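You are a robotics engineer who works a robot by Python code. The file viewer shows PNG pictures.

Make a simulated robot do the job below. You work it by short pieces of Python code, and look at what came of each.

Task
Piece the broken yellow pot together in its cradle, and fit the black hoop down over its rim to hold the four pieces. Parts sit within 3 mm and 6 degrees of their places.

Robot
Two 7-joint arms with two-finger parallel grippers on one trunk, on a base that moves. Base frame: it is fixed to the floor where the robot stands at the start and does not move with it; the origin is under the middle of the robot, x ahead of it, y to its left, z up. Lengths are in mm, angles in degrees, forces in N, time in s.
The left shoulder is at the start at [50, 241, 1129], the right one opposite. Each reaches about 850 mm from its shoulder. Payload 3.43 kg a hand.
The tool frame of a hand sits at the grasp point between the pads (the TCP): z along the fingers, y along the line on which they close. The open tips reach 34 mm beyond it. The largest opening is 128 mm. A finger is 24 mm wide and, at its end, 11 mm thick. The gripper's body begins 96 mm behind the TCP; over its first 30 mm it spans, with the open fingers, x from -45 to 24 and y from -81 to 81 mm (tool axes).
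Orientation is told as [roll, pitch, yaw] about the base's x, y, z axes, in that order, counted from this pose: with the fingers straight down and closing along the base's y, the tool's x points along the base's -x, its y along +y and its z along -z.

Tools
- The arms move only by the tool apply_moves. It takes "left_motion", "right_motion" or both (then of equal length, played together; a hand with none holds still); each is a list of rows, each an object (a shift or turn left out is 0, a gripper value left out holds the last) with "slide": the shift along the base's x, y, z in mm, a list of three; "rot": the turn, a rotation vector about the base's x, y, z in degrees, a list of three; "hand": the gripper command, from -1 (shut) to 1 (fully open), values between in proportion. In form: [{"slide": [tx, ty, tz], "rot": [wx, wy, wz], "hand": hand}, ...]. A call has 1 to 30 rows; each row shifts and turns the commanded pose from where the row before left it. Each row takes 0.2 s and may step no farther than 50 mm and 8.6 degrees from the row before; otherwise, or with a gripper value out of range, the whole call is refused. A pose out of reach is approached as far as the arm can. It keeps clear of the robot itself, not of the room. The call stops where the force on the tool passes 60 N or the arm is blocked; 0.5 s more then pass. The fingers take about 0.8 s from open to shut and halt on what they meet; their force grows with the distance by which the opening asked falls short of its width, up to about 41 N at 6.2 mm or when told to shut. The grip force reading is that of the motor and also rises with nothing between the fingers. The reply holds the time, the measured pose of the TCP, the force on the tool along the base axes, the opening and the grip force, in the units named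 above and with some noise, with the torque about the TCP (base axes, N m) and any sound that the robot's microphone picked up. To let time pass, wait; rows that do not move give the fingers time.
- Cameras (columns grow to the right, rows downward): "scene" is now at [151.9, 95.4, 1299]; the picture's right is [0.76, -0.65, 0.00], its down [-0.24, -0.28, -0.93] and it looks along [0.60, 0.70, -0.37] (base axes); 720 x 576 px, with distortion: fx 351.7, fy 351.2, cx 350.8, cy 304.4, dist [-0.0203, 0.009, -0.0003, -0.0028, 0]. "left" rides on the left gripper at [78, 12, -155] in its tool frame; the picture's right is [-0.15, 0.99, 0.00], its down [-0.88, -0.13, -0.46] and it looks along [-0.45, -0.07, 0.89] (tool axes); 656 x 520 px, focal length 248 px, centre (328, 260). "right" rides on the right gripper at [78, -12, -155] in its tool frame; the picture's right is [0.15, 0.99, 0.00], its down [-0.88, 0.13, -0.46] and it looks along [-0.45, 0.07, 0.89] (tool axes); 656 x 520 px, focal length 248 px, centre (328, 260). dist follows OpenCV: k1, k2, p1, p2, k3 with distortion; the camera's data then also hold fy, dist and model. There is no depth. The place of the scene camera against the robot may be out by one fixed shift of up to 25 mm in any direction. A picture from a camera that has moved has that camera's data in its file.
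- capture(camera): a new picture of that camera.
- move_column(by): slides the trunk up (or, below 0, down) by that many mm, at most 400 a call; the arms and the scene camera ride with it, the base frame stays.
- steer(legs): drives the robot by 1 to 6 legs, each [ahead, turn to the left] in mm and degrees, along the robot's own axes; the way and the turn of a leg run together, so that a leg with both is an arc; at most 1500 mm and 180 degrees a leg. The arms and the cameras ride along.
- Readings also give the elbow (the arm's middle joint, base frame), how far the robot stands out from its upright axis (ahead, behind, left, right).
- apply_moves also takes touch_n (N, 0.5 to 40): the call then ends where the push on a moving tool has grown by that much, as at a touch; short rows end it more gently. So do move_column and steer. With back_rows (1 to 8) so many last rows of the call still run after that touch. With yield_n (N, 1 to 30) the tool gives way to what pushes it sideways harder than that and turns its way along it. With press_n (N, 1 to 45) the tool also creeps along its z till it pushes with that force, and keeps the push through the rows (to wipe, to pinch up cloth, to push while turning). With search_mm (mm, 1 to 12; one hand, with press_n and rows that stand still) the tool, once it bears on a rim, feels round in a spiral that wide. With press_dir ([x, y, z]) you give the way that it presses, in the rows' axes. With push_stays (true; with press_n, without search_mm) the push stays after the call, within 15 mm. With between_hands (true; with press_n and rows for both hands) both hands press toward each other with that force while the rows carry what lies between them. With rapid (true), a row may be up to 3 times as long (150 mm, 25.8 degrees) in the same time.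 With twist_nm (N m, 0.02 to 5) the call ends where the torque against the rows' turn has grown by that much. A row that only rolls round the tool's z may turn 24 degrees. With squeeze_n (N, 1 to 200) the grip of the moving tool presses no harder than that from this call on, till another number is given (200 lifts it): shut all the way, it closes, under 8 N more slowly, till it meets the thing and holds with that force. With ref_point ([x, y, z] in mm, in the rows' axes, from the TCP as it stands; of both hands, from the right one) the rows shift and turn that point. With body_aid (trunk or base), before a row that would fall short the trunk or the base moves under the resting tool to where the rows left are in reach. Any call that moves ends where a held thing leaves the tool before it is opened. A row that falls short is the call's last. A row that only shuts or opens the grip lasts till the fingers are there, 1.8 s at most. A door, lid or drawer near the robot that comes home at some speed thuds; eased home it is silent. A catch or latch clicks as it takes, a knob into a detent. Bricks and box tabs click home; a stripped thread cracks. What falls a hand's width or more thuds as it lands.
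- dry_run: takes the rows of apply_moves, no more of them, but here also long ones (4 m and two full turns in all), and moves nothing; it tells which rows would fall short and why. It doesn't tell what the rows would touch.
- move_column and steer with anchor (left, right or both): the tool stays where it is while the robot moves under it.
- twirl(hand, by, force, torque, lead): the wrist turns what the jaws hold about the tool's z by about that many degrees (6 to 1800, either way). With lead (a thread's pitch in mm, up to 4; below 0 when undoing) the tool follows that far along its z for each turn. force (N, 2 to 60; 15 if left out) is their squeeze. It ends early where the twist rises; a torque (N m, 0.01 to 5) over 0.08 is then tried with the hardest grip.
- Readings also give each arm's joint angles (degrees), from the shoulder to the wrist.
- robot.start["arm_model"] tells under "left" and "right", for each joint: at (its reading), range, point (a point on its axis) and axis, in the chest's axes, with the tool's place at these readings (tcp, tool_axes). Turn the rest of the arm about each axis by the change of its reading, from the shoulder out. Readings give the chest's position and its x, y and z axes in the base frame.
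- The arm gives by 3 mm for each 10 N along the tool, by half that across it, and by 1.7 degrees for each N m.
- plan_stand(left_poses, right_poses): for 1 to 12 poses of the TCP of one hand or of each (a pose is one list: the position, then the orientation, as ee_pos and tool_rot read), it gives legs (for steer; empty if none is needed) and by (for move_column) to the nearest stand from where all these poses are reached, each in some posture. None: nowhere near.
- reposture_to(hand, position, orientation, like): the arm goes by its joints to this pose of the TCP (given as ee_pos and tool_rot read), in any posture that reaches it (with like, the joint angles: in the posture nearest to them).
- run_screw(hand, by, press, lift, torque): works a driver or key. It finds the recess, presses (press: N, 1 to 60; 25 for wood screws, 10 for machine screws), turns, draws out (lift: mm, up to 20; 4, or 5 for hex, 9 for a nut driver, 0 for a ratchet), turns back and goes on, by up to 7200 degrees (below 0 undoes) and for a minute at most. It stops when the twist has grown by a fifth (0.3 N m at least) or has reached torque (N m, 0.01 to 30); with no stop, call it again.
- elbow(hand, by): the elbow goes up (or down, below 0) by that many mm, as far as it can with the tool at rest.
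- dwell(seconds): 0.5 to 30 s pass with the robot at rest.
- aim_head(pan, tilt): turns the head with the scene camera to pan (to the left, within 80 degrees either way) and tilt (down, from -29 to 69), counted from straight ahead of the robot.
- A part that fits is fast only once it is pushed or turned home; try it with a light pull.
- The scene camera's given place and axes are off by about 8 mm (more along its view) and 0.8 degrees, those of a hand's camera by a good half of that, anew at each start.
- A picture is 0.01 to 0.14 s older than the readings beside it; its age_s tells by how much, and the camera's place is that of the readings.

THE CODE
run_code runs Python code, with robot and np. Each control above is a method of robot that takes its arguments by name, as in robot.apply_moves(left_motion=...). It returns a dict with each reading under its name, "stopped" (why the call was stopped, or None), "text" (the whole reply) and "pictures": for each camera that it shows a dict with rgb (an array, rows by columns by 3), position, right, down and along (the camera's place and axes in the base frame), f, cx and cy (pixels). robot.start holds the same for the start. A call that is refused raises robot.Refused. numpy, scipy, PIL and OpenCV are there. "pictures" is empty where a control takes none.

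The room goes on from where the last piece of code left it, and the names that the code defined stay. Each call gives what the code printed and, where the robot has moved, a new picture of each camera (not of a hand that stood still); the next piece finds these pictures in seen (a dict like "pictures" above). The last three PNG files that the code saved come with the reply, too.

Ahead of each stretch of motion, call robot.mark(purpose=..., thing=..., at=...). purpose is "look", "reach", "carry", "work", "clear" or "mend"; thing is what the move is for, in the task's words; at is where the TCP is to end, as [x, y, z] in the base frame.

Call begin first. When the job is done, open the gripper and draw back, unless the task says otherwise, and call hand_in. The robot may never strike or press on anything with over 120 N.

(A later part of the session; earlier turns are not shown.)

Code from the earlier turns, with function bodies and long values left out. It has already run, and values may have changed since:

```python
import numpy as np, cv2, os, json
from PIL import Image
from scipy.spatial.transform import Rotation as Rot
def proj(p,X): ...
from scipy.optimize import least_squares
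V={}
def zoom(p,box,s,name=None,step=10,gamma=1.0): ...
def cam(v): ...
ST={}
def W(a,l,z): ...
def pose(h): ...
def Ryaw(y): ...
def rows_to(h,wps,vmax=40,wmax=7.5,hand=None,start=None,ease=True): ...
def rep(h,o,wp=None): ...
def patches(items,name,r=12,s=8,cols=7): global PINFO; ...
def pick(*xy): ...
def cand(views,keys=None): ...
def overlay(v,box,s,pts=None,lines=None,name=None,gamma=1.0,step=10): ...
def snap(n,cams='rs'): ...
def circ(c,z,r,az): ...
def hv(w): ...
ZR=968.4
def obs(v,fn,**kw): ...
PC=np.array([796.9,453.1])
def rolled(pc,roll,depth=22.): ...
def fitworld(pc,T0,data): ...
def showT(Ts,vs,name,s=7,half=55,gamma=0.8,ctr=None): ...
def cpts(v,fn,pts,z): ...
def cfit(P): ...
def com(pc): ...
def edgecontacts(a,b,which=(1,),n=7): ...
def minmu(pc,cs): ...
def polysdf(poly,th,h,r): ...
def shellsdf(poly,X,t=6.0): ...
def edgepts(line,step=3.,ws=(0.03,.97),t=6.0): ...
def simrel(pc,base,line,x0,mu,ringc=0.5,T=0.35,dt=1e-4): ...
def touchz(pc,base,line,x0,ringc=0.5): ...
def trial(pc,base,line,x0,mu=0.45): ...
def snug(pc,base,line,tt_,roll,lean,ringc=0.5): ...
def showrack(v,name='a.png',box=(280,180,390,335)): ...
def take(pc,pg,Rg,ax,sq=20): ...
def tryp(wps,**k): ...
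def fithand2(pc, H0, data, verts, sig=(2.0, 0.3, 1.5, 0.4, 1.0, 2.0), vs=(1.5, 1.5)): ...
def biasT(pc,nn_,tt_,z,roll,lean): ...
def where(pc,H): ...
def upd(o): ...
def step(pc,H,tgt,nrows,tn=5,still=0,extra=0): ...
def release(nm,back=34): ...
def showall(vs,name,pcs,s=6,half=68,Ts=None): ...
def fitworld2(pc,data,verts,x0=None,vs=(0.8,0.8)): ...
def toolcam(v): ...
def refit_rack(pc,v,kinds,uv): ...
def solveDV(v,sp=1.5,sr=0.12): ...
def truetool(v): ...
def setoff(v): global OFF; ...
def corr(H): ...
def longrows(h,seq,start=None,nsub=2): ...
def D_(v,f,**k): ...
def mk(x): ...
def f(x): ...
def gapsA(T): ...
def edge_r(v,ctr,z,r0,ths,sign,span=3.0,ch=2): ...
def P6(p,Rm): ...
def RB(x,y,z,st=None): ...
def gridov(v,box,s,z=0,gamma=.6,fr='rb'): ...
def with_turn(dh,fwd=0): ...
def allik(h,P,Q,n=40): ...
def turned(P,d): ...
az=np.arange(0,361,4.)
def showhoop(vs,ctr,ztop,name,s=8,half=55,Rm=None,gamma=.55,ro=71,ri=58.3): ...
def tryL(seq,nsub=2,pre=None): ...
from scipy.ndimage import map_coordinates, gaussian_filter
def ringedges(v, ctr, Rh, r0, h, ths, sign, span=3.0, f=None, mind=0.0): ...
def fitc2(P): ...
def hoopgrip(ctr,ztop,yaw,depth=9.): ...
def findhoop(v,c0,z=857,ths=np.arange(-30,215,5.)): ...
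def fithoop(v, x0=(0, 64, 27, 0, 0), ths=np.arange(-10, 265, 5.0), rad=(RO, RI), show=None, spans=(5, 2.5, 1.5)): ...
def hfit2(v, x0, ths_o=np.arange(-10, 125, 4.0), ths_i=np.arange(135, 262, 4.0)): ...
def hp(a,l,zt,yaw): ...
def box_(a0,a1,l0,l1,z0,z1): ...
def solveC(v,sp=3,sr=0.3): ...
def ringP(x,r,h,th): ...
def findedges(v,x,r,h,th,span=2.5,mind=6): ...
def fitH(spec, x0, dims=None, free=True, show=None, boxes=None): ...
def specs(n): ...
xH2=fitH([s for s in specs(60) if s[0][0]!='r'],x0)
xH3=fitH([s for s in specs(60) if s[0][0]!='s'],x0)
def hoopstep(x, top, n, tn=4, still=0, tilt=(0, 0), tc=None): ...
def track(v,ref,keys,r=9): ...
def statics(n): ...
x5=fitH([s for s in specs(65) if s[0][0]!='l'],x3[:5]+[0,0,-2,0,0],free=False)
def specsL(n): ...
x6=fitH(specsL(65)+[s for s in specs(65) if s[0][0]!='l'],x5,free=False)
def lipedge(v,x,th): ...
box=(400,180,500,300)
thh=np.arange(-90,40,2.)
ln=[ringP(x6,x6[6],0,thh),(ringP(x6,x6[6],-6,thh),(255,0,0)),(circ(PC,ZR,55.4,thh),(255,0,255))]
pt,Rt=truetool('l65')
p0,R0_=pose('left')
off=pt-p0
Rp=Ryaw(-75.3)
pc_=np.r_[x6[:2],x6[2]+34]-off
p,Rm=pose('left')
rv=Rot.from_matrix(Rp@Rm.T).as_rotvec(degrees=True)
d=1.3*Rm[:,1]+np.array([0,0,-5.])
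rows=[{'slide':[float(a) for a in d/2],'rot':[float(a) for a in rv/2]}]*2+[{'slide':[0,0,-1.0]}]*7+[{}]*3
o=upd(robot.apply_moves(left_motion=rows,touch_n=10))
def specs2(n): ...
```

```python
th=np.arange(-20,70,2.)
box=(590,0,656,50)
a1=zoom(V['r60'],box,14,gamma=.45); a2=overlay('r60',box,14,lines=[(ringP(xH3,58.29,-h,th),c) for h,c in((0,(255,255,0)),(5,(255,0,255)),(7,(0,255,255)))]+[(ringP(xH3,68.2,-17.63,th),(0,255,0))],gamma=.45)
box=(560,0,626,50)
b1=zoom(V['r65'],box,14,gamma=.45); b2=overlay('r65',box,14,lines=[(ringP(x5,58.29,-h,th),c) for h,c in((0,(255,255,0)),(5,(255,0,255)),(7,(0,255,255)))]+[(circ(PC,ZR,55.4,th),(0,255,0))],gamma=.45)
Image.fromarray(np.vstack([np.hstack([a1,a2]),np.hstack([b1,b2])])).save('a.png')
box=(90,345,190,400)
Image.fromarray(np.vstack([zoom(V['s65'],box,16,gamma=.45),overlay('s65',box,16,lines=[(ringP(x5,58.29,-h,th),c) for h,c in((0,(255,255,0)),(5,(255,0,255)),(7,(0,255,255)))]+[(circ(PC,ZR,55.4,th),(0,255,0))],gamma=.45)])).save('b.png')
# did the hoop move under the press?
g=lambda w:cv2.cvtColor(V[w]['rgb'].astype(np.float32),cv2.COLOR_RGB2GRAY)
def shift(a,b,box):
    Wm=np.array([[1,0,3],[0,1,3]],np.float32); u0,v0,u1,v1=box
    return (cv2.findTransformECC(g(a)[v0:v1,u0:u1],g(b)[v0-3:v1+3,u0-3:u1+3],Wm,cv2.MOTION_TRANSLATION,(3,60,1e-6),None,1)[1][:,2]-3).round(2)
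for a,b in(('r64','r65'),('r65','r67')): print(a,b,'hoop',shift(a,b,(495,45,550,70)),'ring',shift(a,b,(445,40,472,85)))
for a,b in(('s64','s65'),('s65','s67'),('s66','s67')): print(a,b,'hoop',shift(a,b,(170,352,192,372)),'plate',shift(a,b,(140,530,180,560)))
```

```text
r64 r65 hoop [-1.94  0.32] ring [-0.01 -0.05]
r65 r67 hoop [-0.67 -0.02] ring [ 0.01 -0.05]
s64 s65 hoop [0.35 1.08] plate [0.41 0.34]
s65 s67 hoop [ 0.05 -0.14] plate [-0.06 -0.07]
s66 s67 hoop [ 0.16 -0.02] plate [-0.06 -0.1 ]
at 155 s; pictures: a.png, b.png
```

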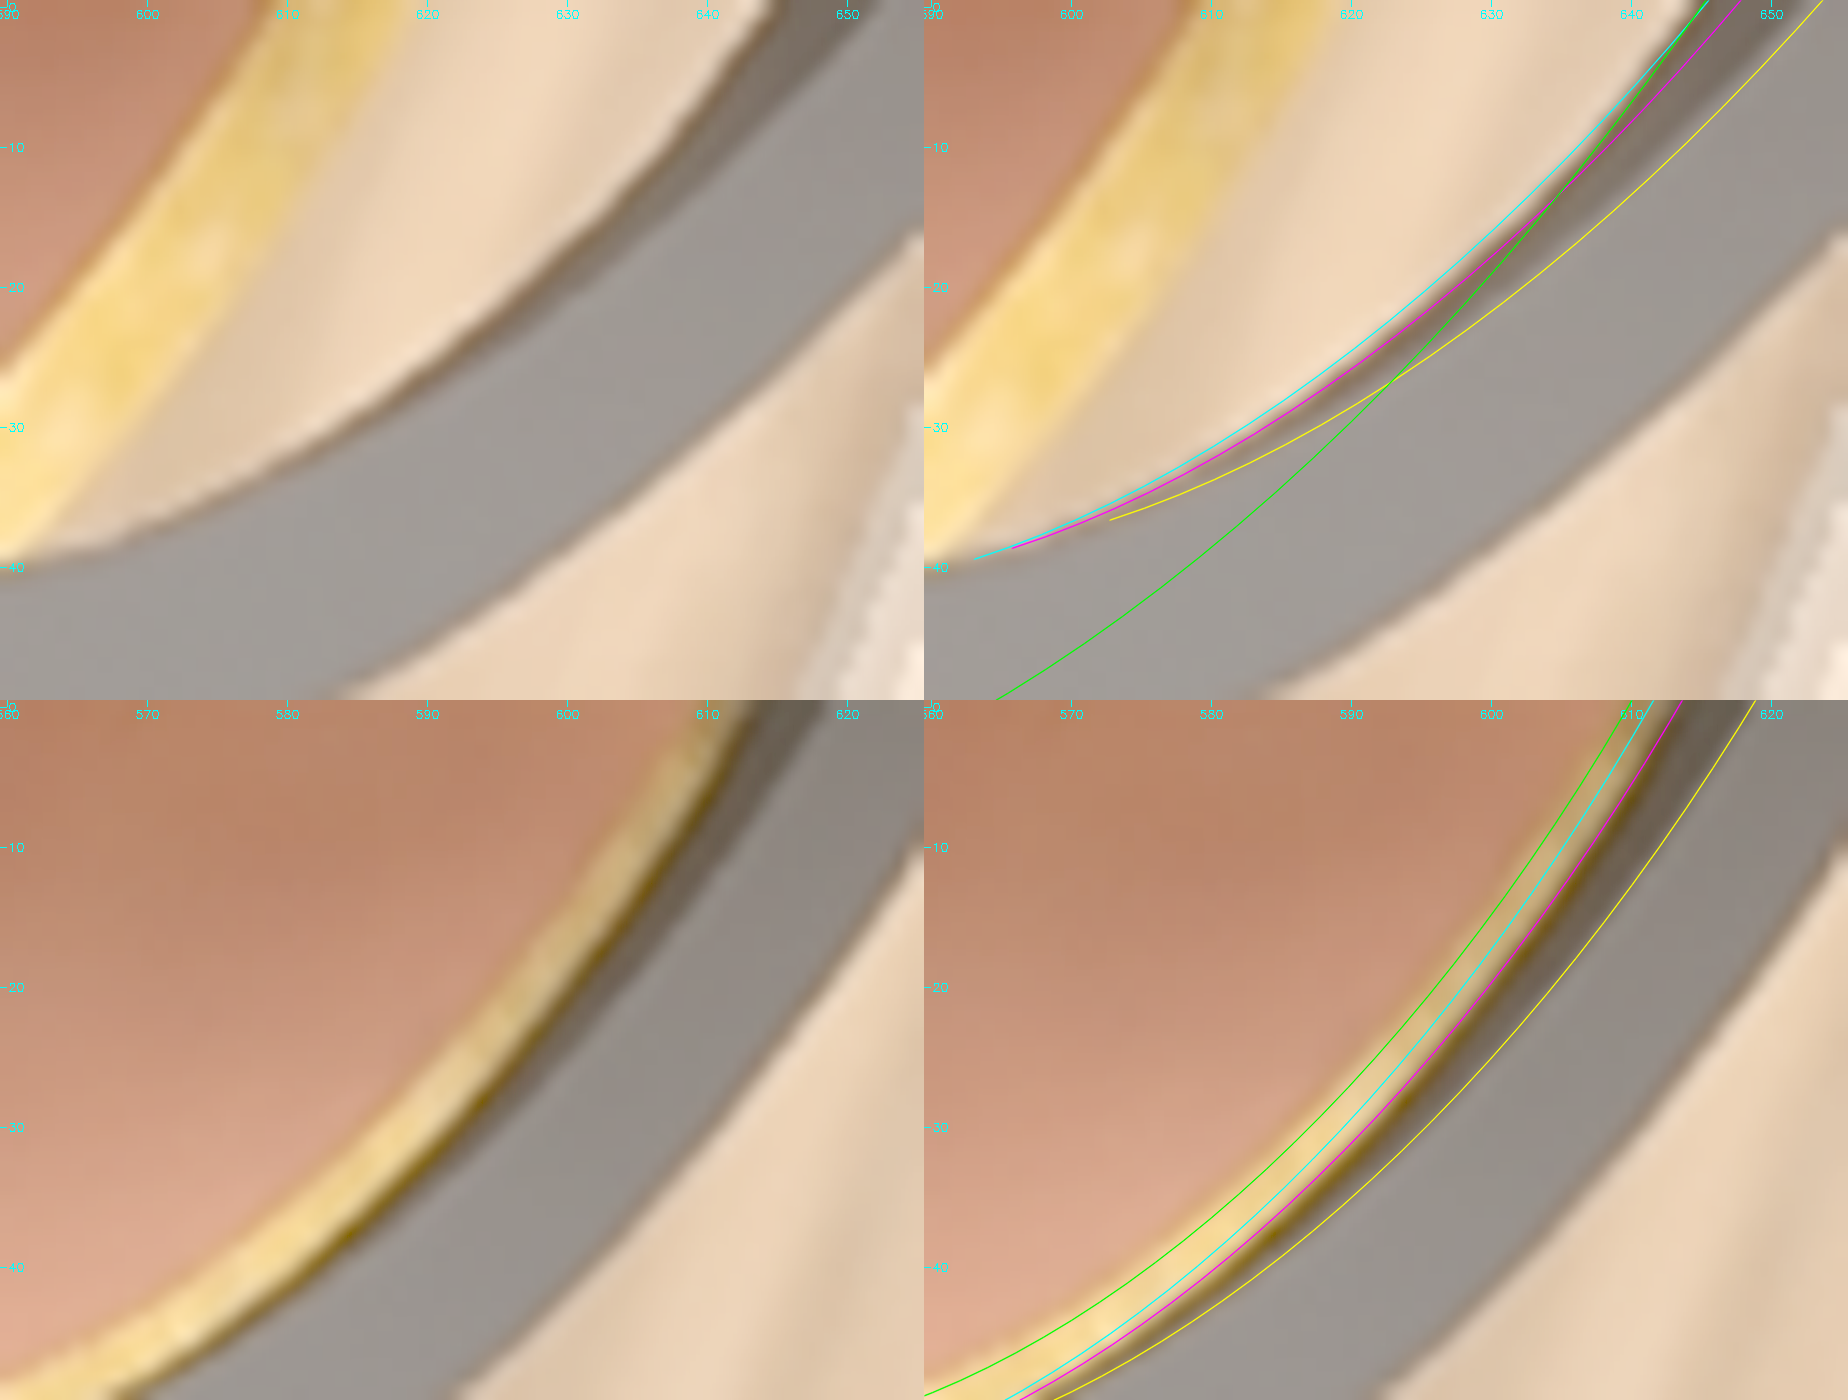

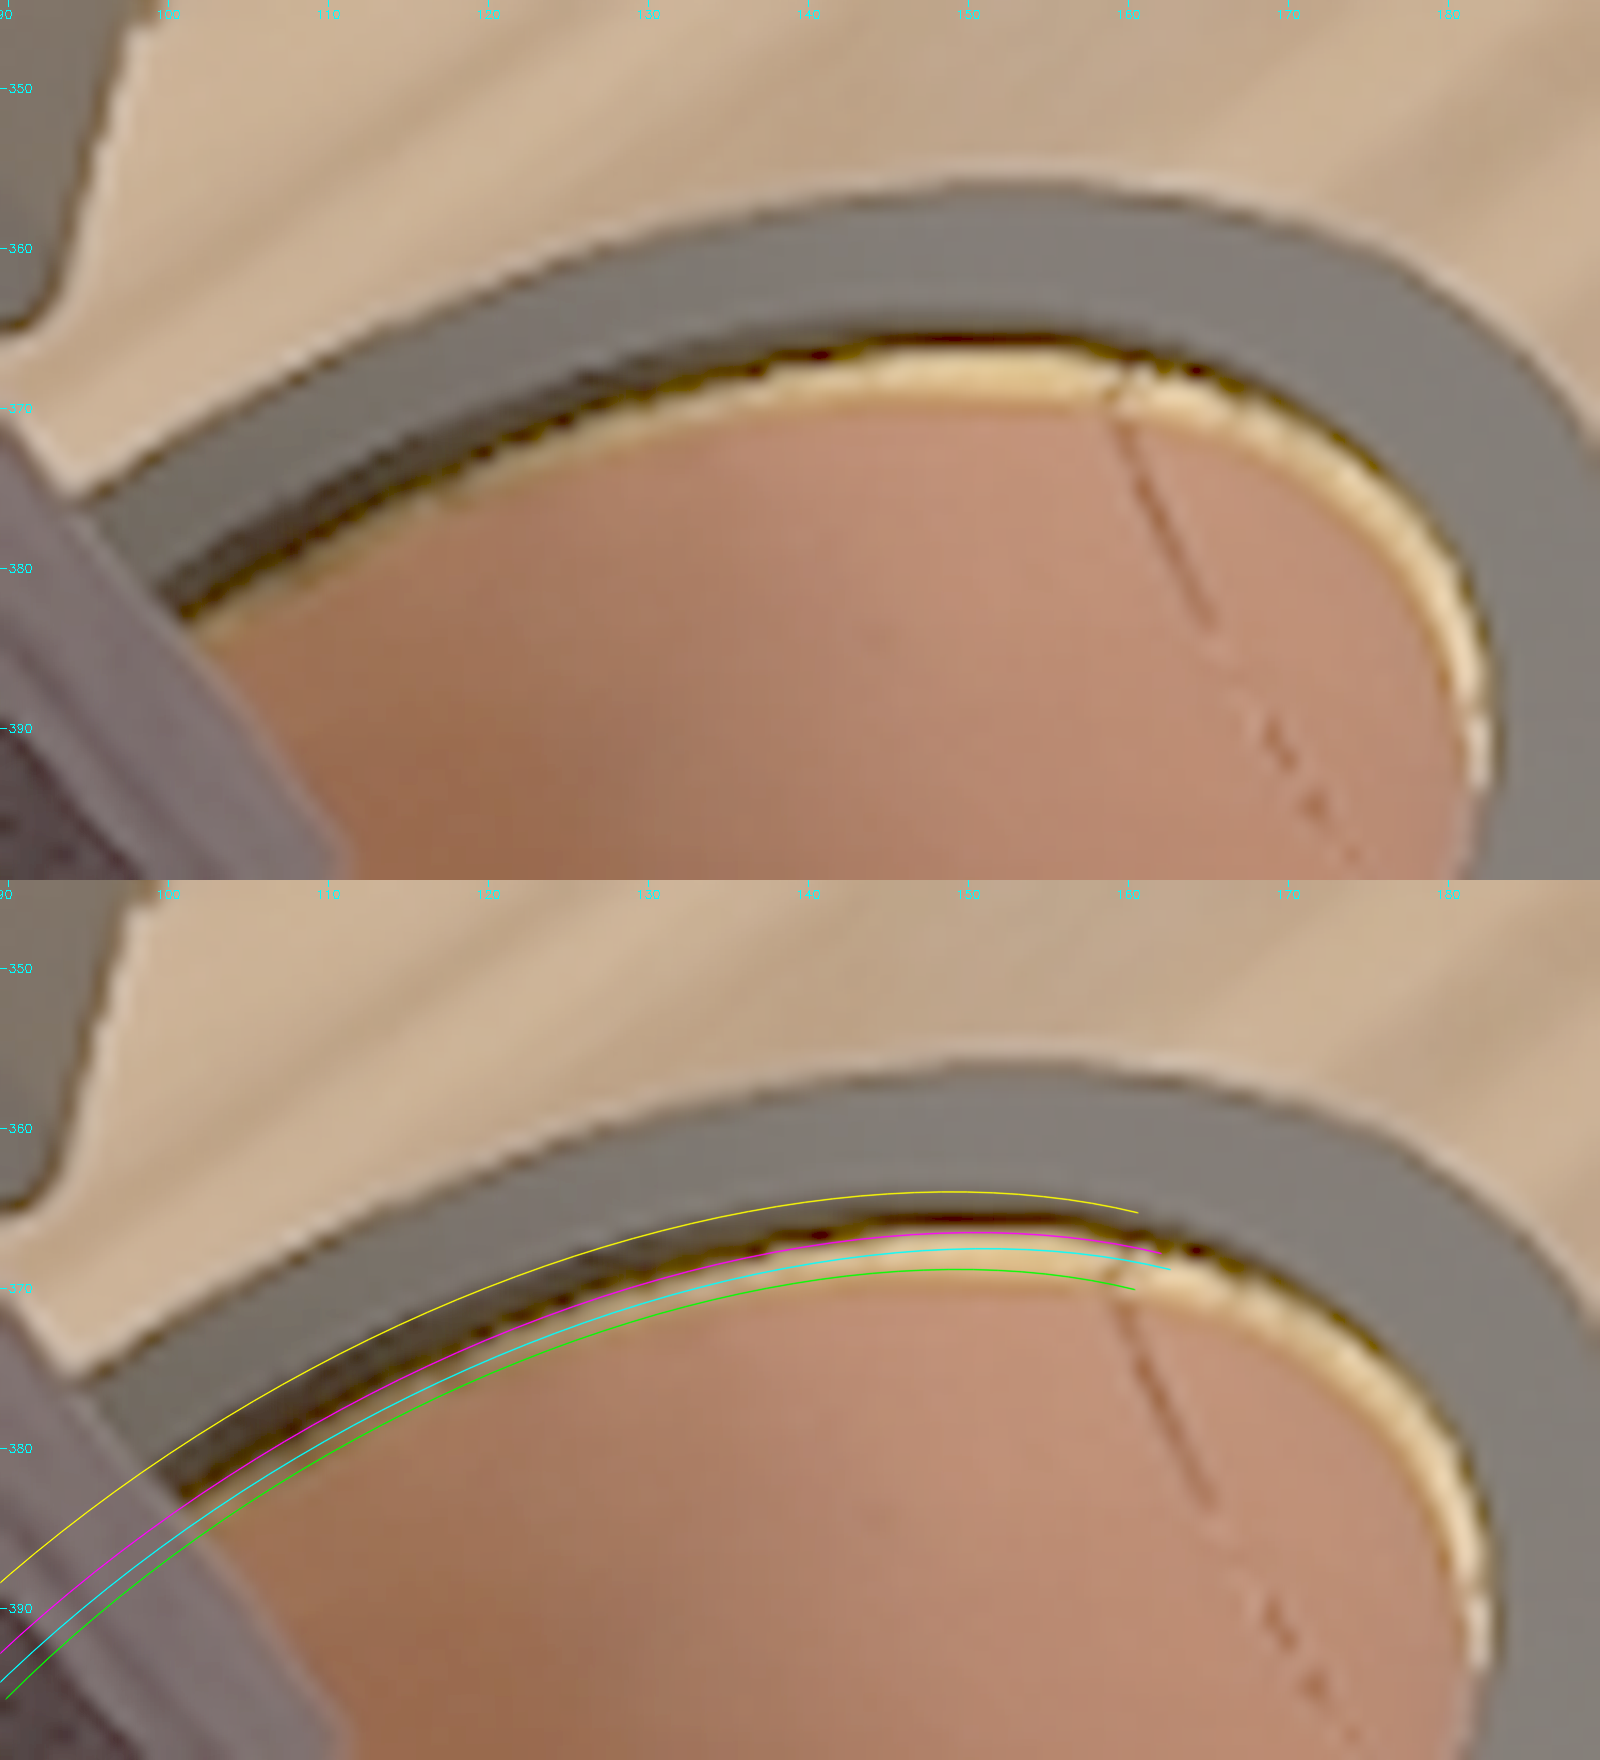

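```python
p,Rm=pose('left'); d=-1.0*Rm[:,1]*0
o=upd(robot.apply_moves(left_motion=[{'slide':[0,0,-1.5]}]*4+[{}]*4)); rep('left',o); print(ST.get('left_mean force')); snap(68,'lsr'); statics(68)
x8=fitH(specs2(68)[:4]+specs2(68)[5:],x5,free=False)
for a,b in(('r67','r68'),): print(a,b,'hoop',shift(a,b,(495,45,550,70)),'ring',shift(a,b,(445,40,472,85)))
for a,b in(('s67','s68'),): print(a,b,'hoop',shift(a,b,(170,352,192,372)),'plate',shift(a,b,(140,530,180,560)))
Image.fromarray(np.vstack([np.hstack([zoom(V[v],(220,120,440,325),4,gamma=.6) for v in('l67','l68')]),np.hstack([zoom(V[v],(436,0,656,110),4,gamma=.7) for v in('r67','r68')])])).save('a.png')
```

```text
t=157.0 stop=None pos=[ 799.1  451.5 1008.8] rpy=[0.1, 0.0, -75.1] F=[0.7, 0.6, 12.0] T=[0.0, 0.13, 0.04] w=116.5 g=0.0 q=[96.7, -0.3, -86.3, 69.5, 95.0, -95.8, -47.8] chest=[410.3, 166.7, 1173.5]
  | left joints allow a turn about the tool's z of: [120.0, -220.0]
[0.27, 0.28, 12.32]
s68 4 shift [0.33 0.23] [-0.37 -0.37  1.62  0.01 -0.01  0.02]
r68 2 shift [0.29 0.36] [-0.58 -0.42  0.8  -0.    0.   -0.  ]
hoop dx,dy [-0.84 -0.7 ] top over rim 6.61 tilt [0.05 0.13] dims [71.27 58.29 17.63] med 0.09
r67 r68 hoop [0.65 0.16] ring [0.15 0.37]
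s67 s68 hoop [-0.34  0.23] plate [ 0.05 -0.25]
at 157 s; pictures: scene, a.png
```

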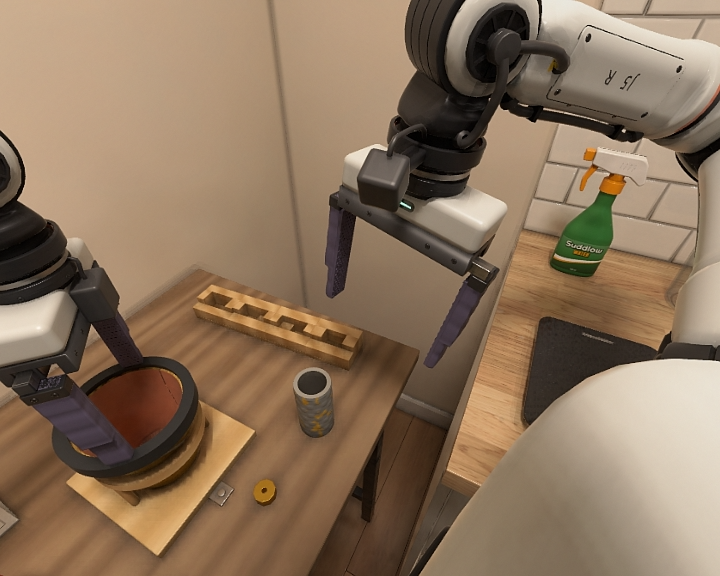

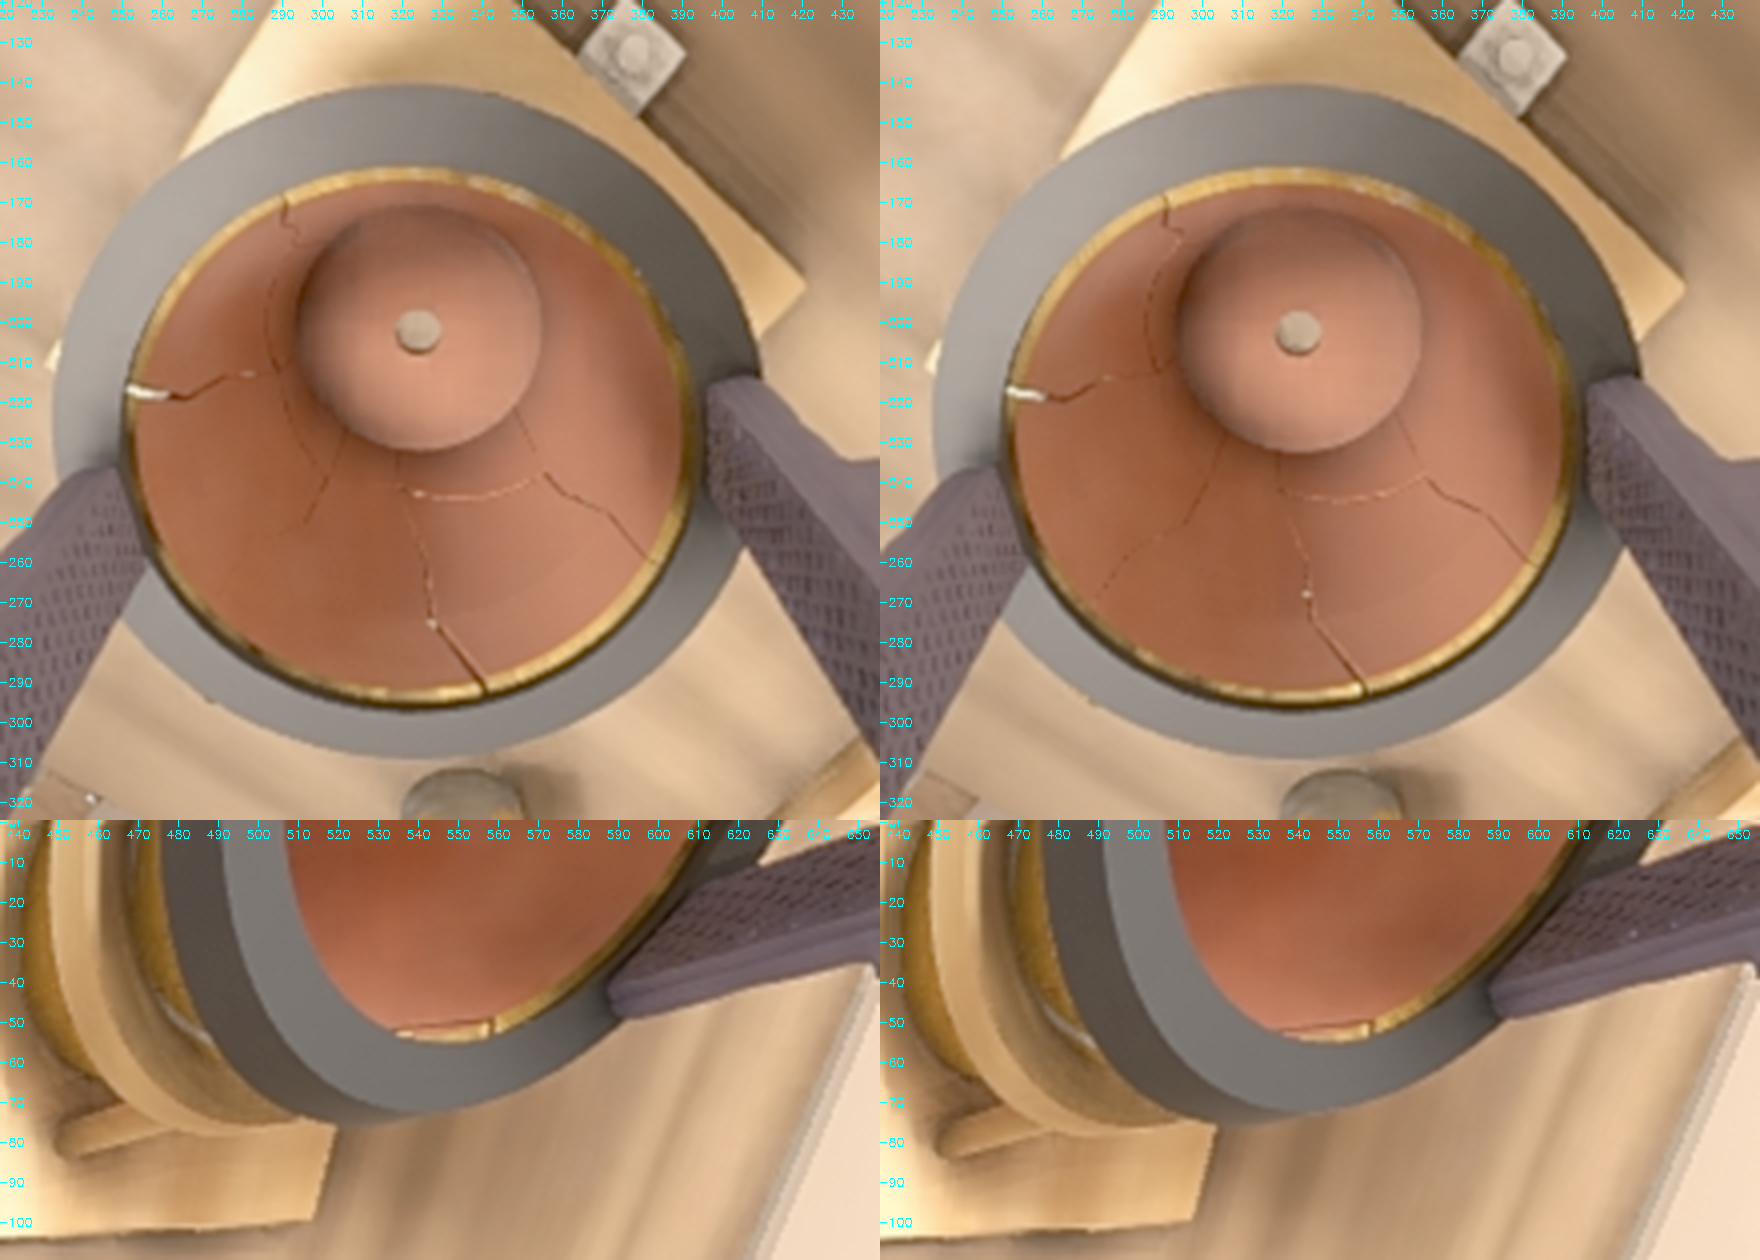

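```python
o=upd(robot.apply_moves(left_motion=[{'slide':[0,0,-1.5]}]*3+[{}]*3)); rep('left',o); print(ST.get('left_mean force')); snap(69,'lsr'); statics(69)
x9=fitH(specs2(69)[:4]+specs2(69)[5:],x8,free=False)
for a,b in(('l68','l69'),): print(a,b,'hoop',shift(a,b,(290,135,360,158)),'pot floor',shift(a,b,(310,188,340,218)),'crack',shift(a,b,(325,255,380,280)))
Image.fromarray(np.vstack([np.hstack([zoom(V[v],(220,120,440,325),4,gamma=.6) for v in('l68','l69')]),np.hstack([zoom(V[v],(436,0,656,110),4,gamma=.7) for v in('r68','r69')])])).save('a.png')
```

```text
t=158.3 stop=None pos=[ 799.   451.5 1008.8] rpy=[0.2, 0.0, -75.1] F=[2.7, 0.7, 23.4] T=[0.05, 0.29, -0.02] w=116.5 g=0.1 q=[96.6, -0.3, -86.2, 69.5, 94.8, -95.8, -47.9] chest=[409.9, 166.3, 1173.6]
  | left joints allow a turn about the tool's z of: [120.0, -220.0]
[2.4, 1.49, 23.2]
s69 5 shift [0.21 0.12] [-0.71 -0.76  1.91  0.03 -0.01  0.01]
r69 2 shift [0.54 0.38] [-0.78 -0.72  0.97 -0.    0.01 -0.01]
hoop dx,dy [-0.66 -0.58] top over rim 6.32 tilt [-0.01 -0.05] dims [71.27 58.29 17.63] med 0.1
l68 l69 hoop [-0.11 -0.01] pot floor [-0.16  0.04] crack [-0.01 -0.01]
at 158 s; pictures: scene, a.png
```

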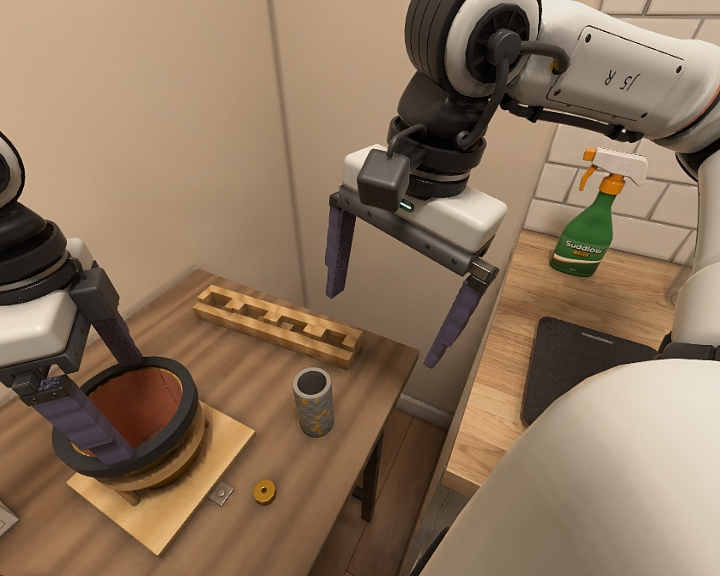

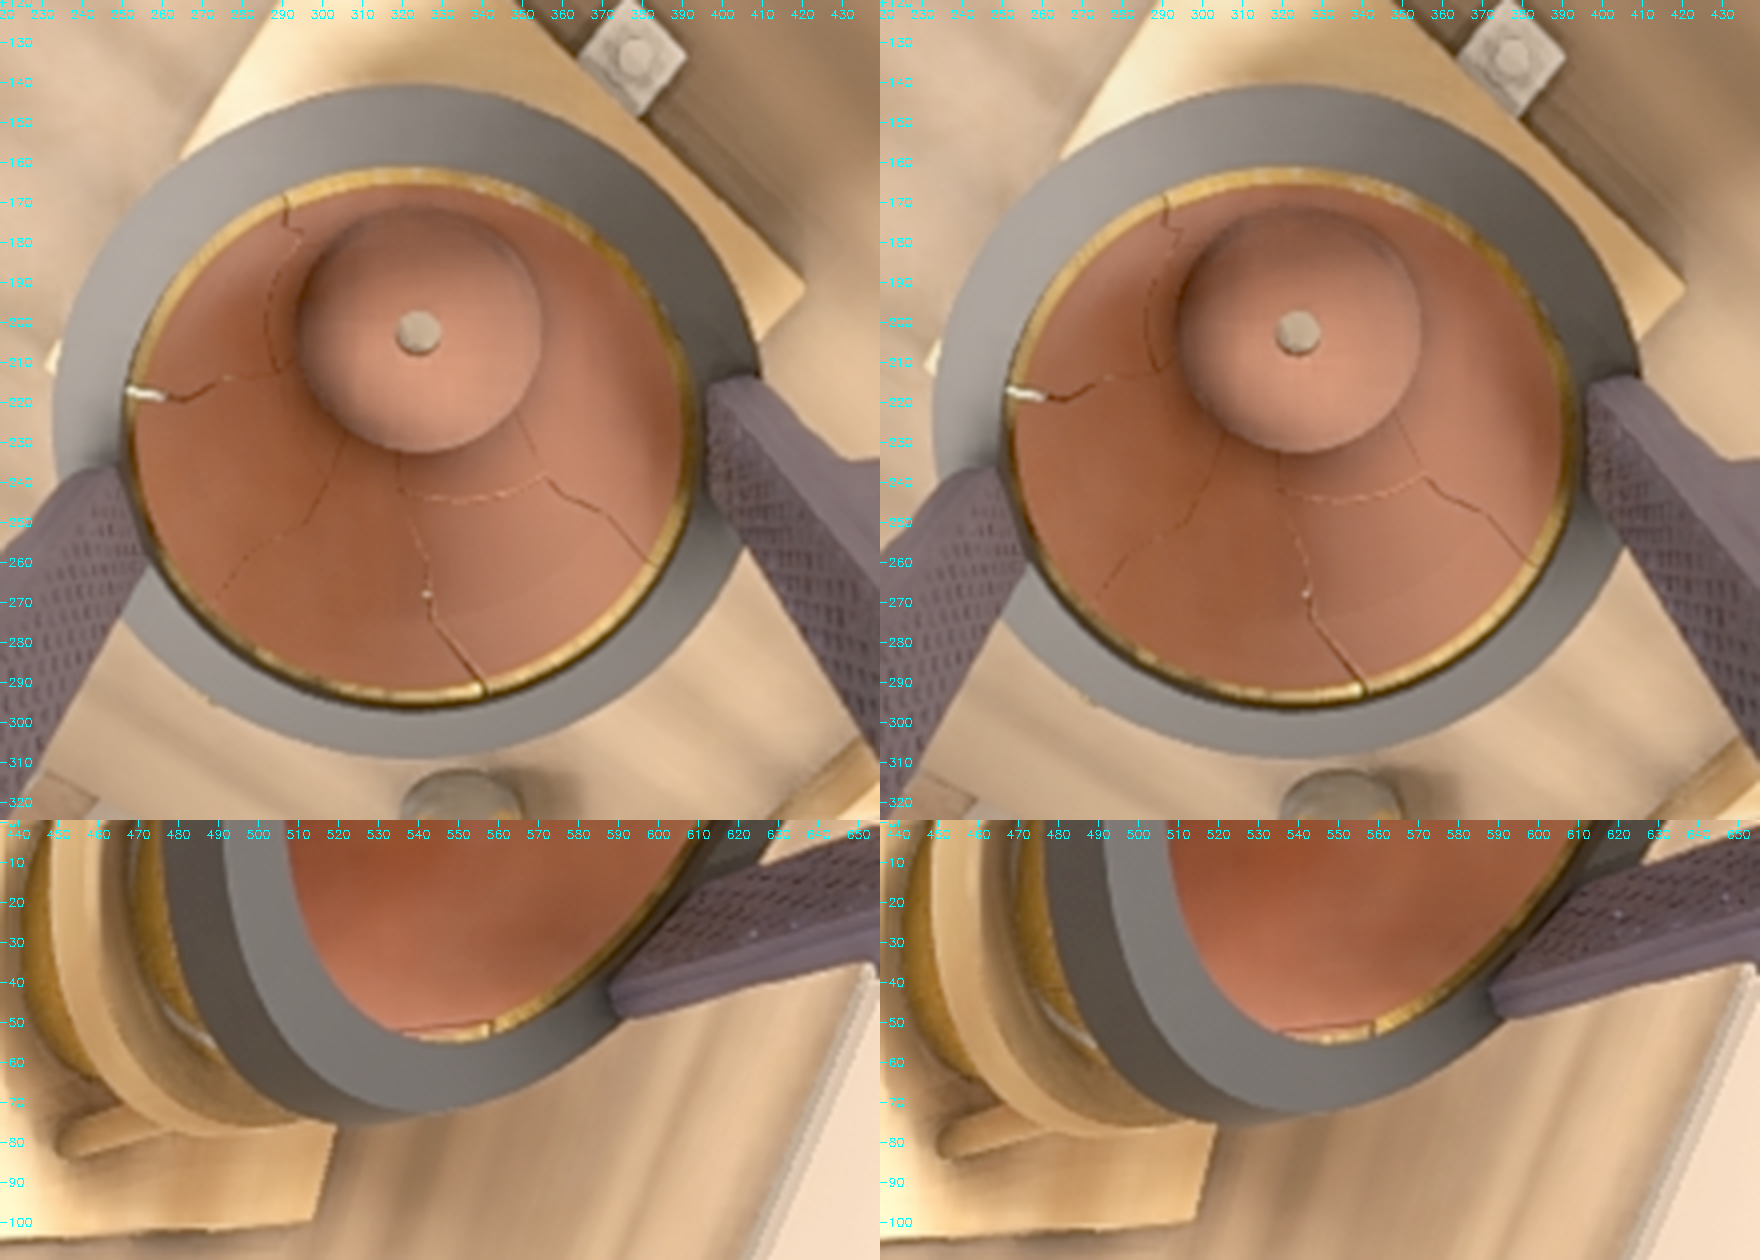

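```python
p0,R0_=pose('left'); pe=W(735,-300,1075)
robot.mark(purpose="clear",thing="black hoop",at=[float(x) for x in pe])
s1=(p0+[0,0,16],R0_)
rows=[{'slide':[0,0,6.]},{'slide':[0,0,8.]},{'slide':[0,0,12.]}]+rows_to('left',[(W(800,-412,1050),R0_),(pe,Ryaw(-68))],vmax=32,start=s1,hand=1.0)
r=robot.dry_run(left_motion=rows)['text']; print(r)
if r.startswith('every'):
    o=upd(robot.apply_moves(left_motion=rows)); rep('left',o); snap(70,'lsr'); statics(70)
    patches(cand(['l70'],['bFL','bBL','bFR','brass','screw','lTL','lTR','lBR','lBL','rimRi','rimLi']),'b.png',r=10,s=10)
    c=proj(cam('l70'),np.r_[PC,ZR])[0].astype(int)
    Image.fromarray(np.vstack([np.hstack([zoom(V['l70'],(c[0]-110,c[1]-100,c[0]+110,c[1]+105),4,gamma=.7),zoom(V['s70'],(30,325,250,530),4,gamma=.7)]),np.hstack([zoom(V[v],(436,0,656,110),4,gamma=.7) for v in('r51','r70')])])).save('a.png')
```

```text
every row is in reach
t=160.8 stop=None pos=[ 646.9  461.3 1076.1] rpy=[0.1, -0.2, -68.3] F=[-0.3, 0.1, 0.0] T=[0.01, 0.04, 0.03] w=127.5 g=0.1 q=[105.5, 23.8, -81.4, 106.9, 108.0, -99.6, -25.4] chest=[412.3, 168.5, 1174.7]
  | left joints allow a turn about the tool's z of: [150.0, -240.0]
s70 3 shift [0.36 0.4 ] [-0.07  0.1   1.24  0.01 -0.01 -0.01]
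r70 3 shift [-0.01  0.48] [-0.45 -0.05  0.75 -0.    0.01 -0.02]
at 161 s; pictures: scene, left, b.png, a.png
```

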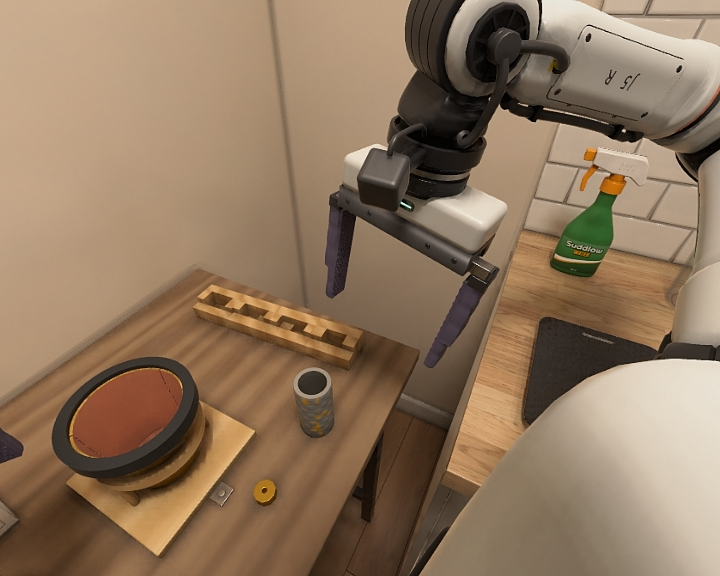

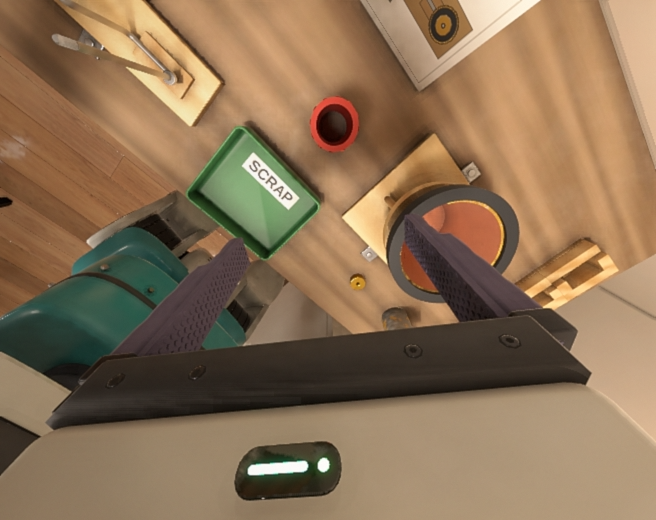

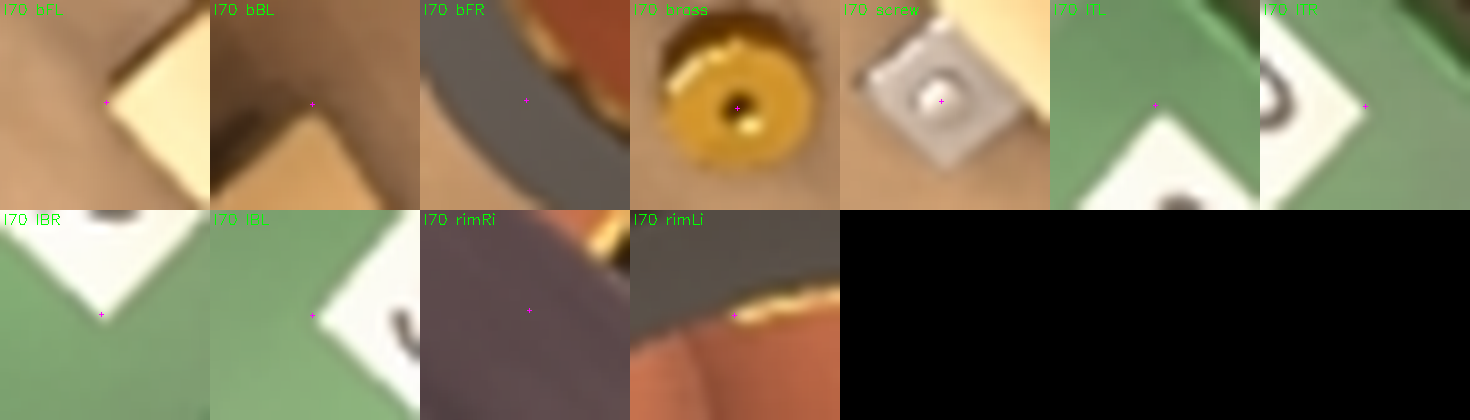

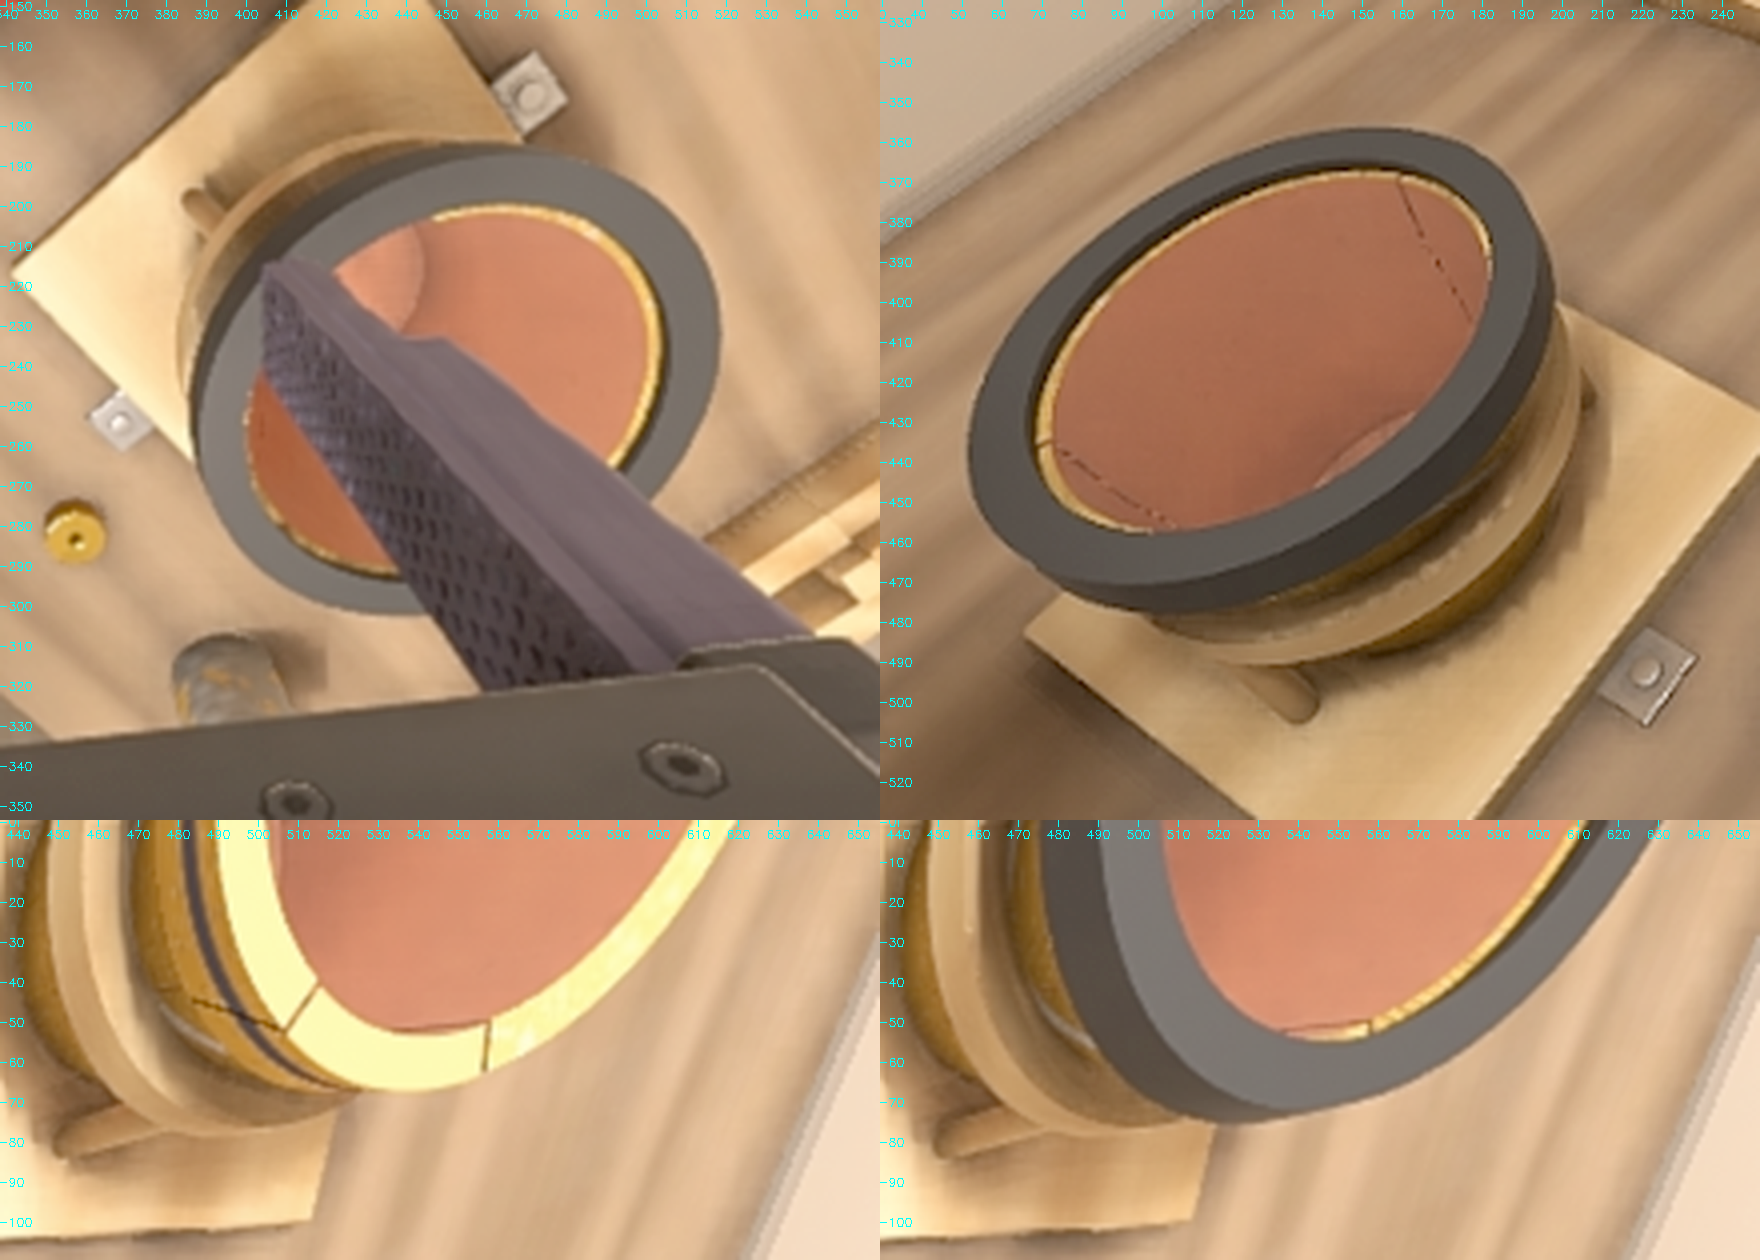

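```python
pick((108,103),(314,108),(738,109),(942,99),(1161,110),(1369,109),(104,325),(315,319)); solveDV('l70')
sp=[('s70','ot',-60,130),('s70','ot',140,300),('s70','ob',150,285),('s70','it',150,290),('r70','ot',-75,50),('r70','ob',-75,-10),('r70','it',-75,-10),('l70','ot',0,90),('l70','it',90,150),('l70','ot',215,285)]
xf=fitH(sp,x9,free=False)
patches(cand(['l69'],['bBL','bBR','lTL','lTR','lBR','lBL','rimRi','rimLi']),'b.png',r=10,s=10)
# inner rim radius of each piece under the hoop, in the last picture from straight above
c=cam('l69'); im=c['rgb'].astype(float); ratio=im[...,1]/(im[...,0]+1); res={}
for a in range(0,360,10):
    rs=np.arange(52,58.2,.05); v_=np.mean([map_coordinates(ratio,proj(c,np.c_[PC[0]+rs*np.cos(np.radians(a+k)),PC[1]+rs*np.sin(np.radians(a+k)),0*rs+ZR])[:,::-1].T,order=3) for k in(-2,0,2)],0); res[a]=rs[np.gradient(v_).argmax()]
A_=np.array(list(res)); R_=np.array(list(res.values())); print(dict(zip(A_.tolist(),R_.round(1).tolist())))
print(ST['left_width'],ST['right_width'])
```

```text
l70 DV [-0.42  0.46  0.48 -0.01 -0.   -0.03] res [ 0.   0.2  0.2  0.1  0.1  0.3 -0.2 -0.1 -0.   0.1  0.  -0.8  0.2  0.  -0.1  0. ] tcp offset [-0.4  0.4  0.5]
hoop dx,dy [-0.71 -0.19] top over rim 5.78 tilt [-0.05 -0.27] dims [71.27 58.29 17.63] med 0.2
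{0: 57.9, 10: 58.0, 20: 57.4, 30: 56.0, 40: 58.2, 50: 58.2, 60: 54.8, 70: 54.5, 80: 54.2, 90: 54.0, 100: 53.8, 110: 53.6, 120: 54.0, 130: 54.1, 140: 54.2, 150: 54.2, 160: 57.6, 170: 57.9, 180: 58.2, 190: 56.9, 200: 57.4, 210: 56.6, 220: 57.0, 230: 57.0, 240: 56.1, 250: 57.1, 260: 56.8, 270: 57.0, 280: 57.4, 290: 57.0, 300: 56.9, 310: 57.0, 320: 57.1, 330: 57.0, 340: 56.8, 350: 56.6}
127.5 127.9
at 161 s; pictures: b.png
```

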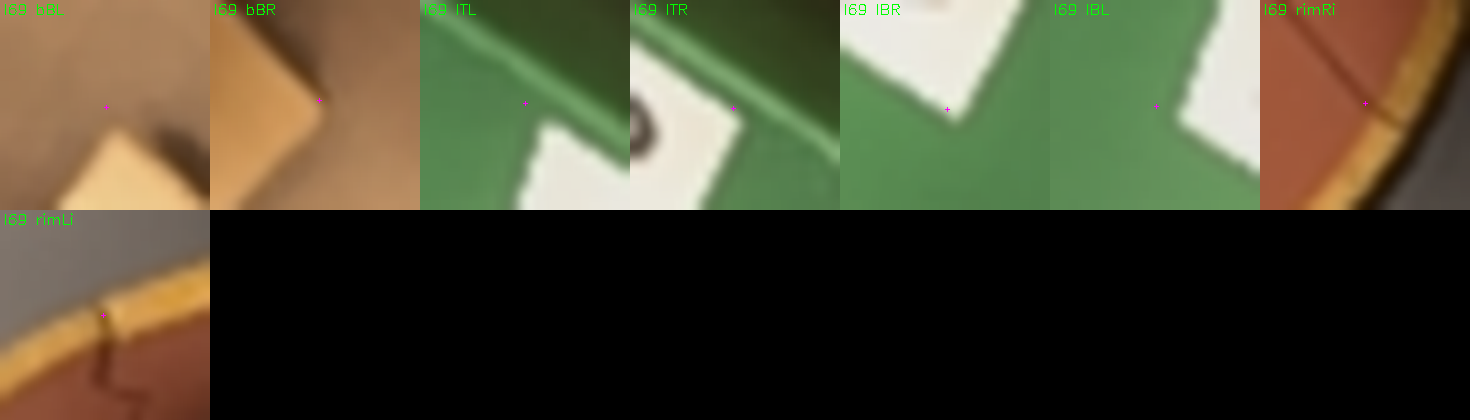

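```python
pick((116,126),(327,115),(545,120),(745,123),(959,125),(1176,120),(1381,118),(112,340)); solveDV('l69')
c=cam('l69'); res={}
for a in range(0,360,10):
    rs=np.arange(53.5,57.6,.05); v_=np.mean([map_coordinates(ratio,proj(c,np.c_[PC[0]+rs*np.cos(np.radians(a+k)),PC[1]+rs*np.sin(np.radians(a+k)),0*rs+ZR])[:,::-1].T,order=3) for k in(-2,0,2)],0); res[a]=round(float(rs[np.gradient(v_).argmax()]),1)
print(res)
box=(240,150,410,310)
Image.fromarray(np.hstack([zoom(V['l69'],box,5,gamma=.6),overlay('l69',box,5,lines=[circ(PC,ZR,55.4,az)],gamma=.6)])).save('a.png')
```

```text
l69 DV [-0.62  1.19 -0.17  0.05  0.11 -0.05] res [ 0.4 -0.2 -0.6  0.2 -0.2  0.1  0.1 -0.1  0.2 -0.3 -0.2  0.3  0.1  0.   0.  -0.1] tcp offset [-1.   1.3 -0.3]
{0: 56.8, 10: 57.4, 20: 56.6, 30: 55.7, 40: 55.4, 50: 57.6, 60: 55.4, 70: 55.4, 80: 55.4, 90: 55.4, 100: 55.3, 110: 55.2, 120: 55.7, 130: 55.9, 140: 55.8, 150: 55.8, 160: 55.9, 170: 55.9, 180: 57.6, 190: 57.6, 200: 57.6, 210: 56.6, 220: 56.8, 230: 56.4, 240: 55.3, 250: 55.7, 260: 55.5, 270: 55.5, 280: 55.6, 290: 55.0, 300: 55.0, 310: 55.1, 320: 55.2, 330: 55.2, 340: 55.3, 350: 55.3}
at 161 s; pictures: a.png
```

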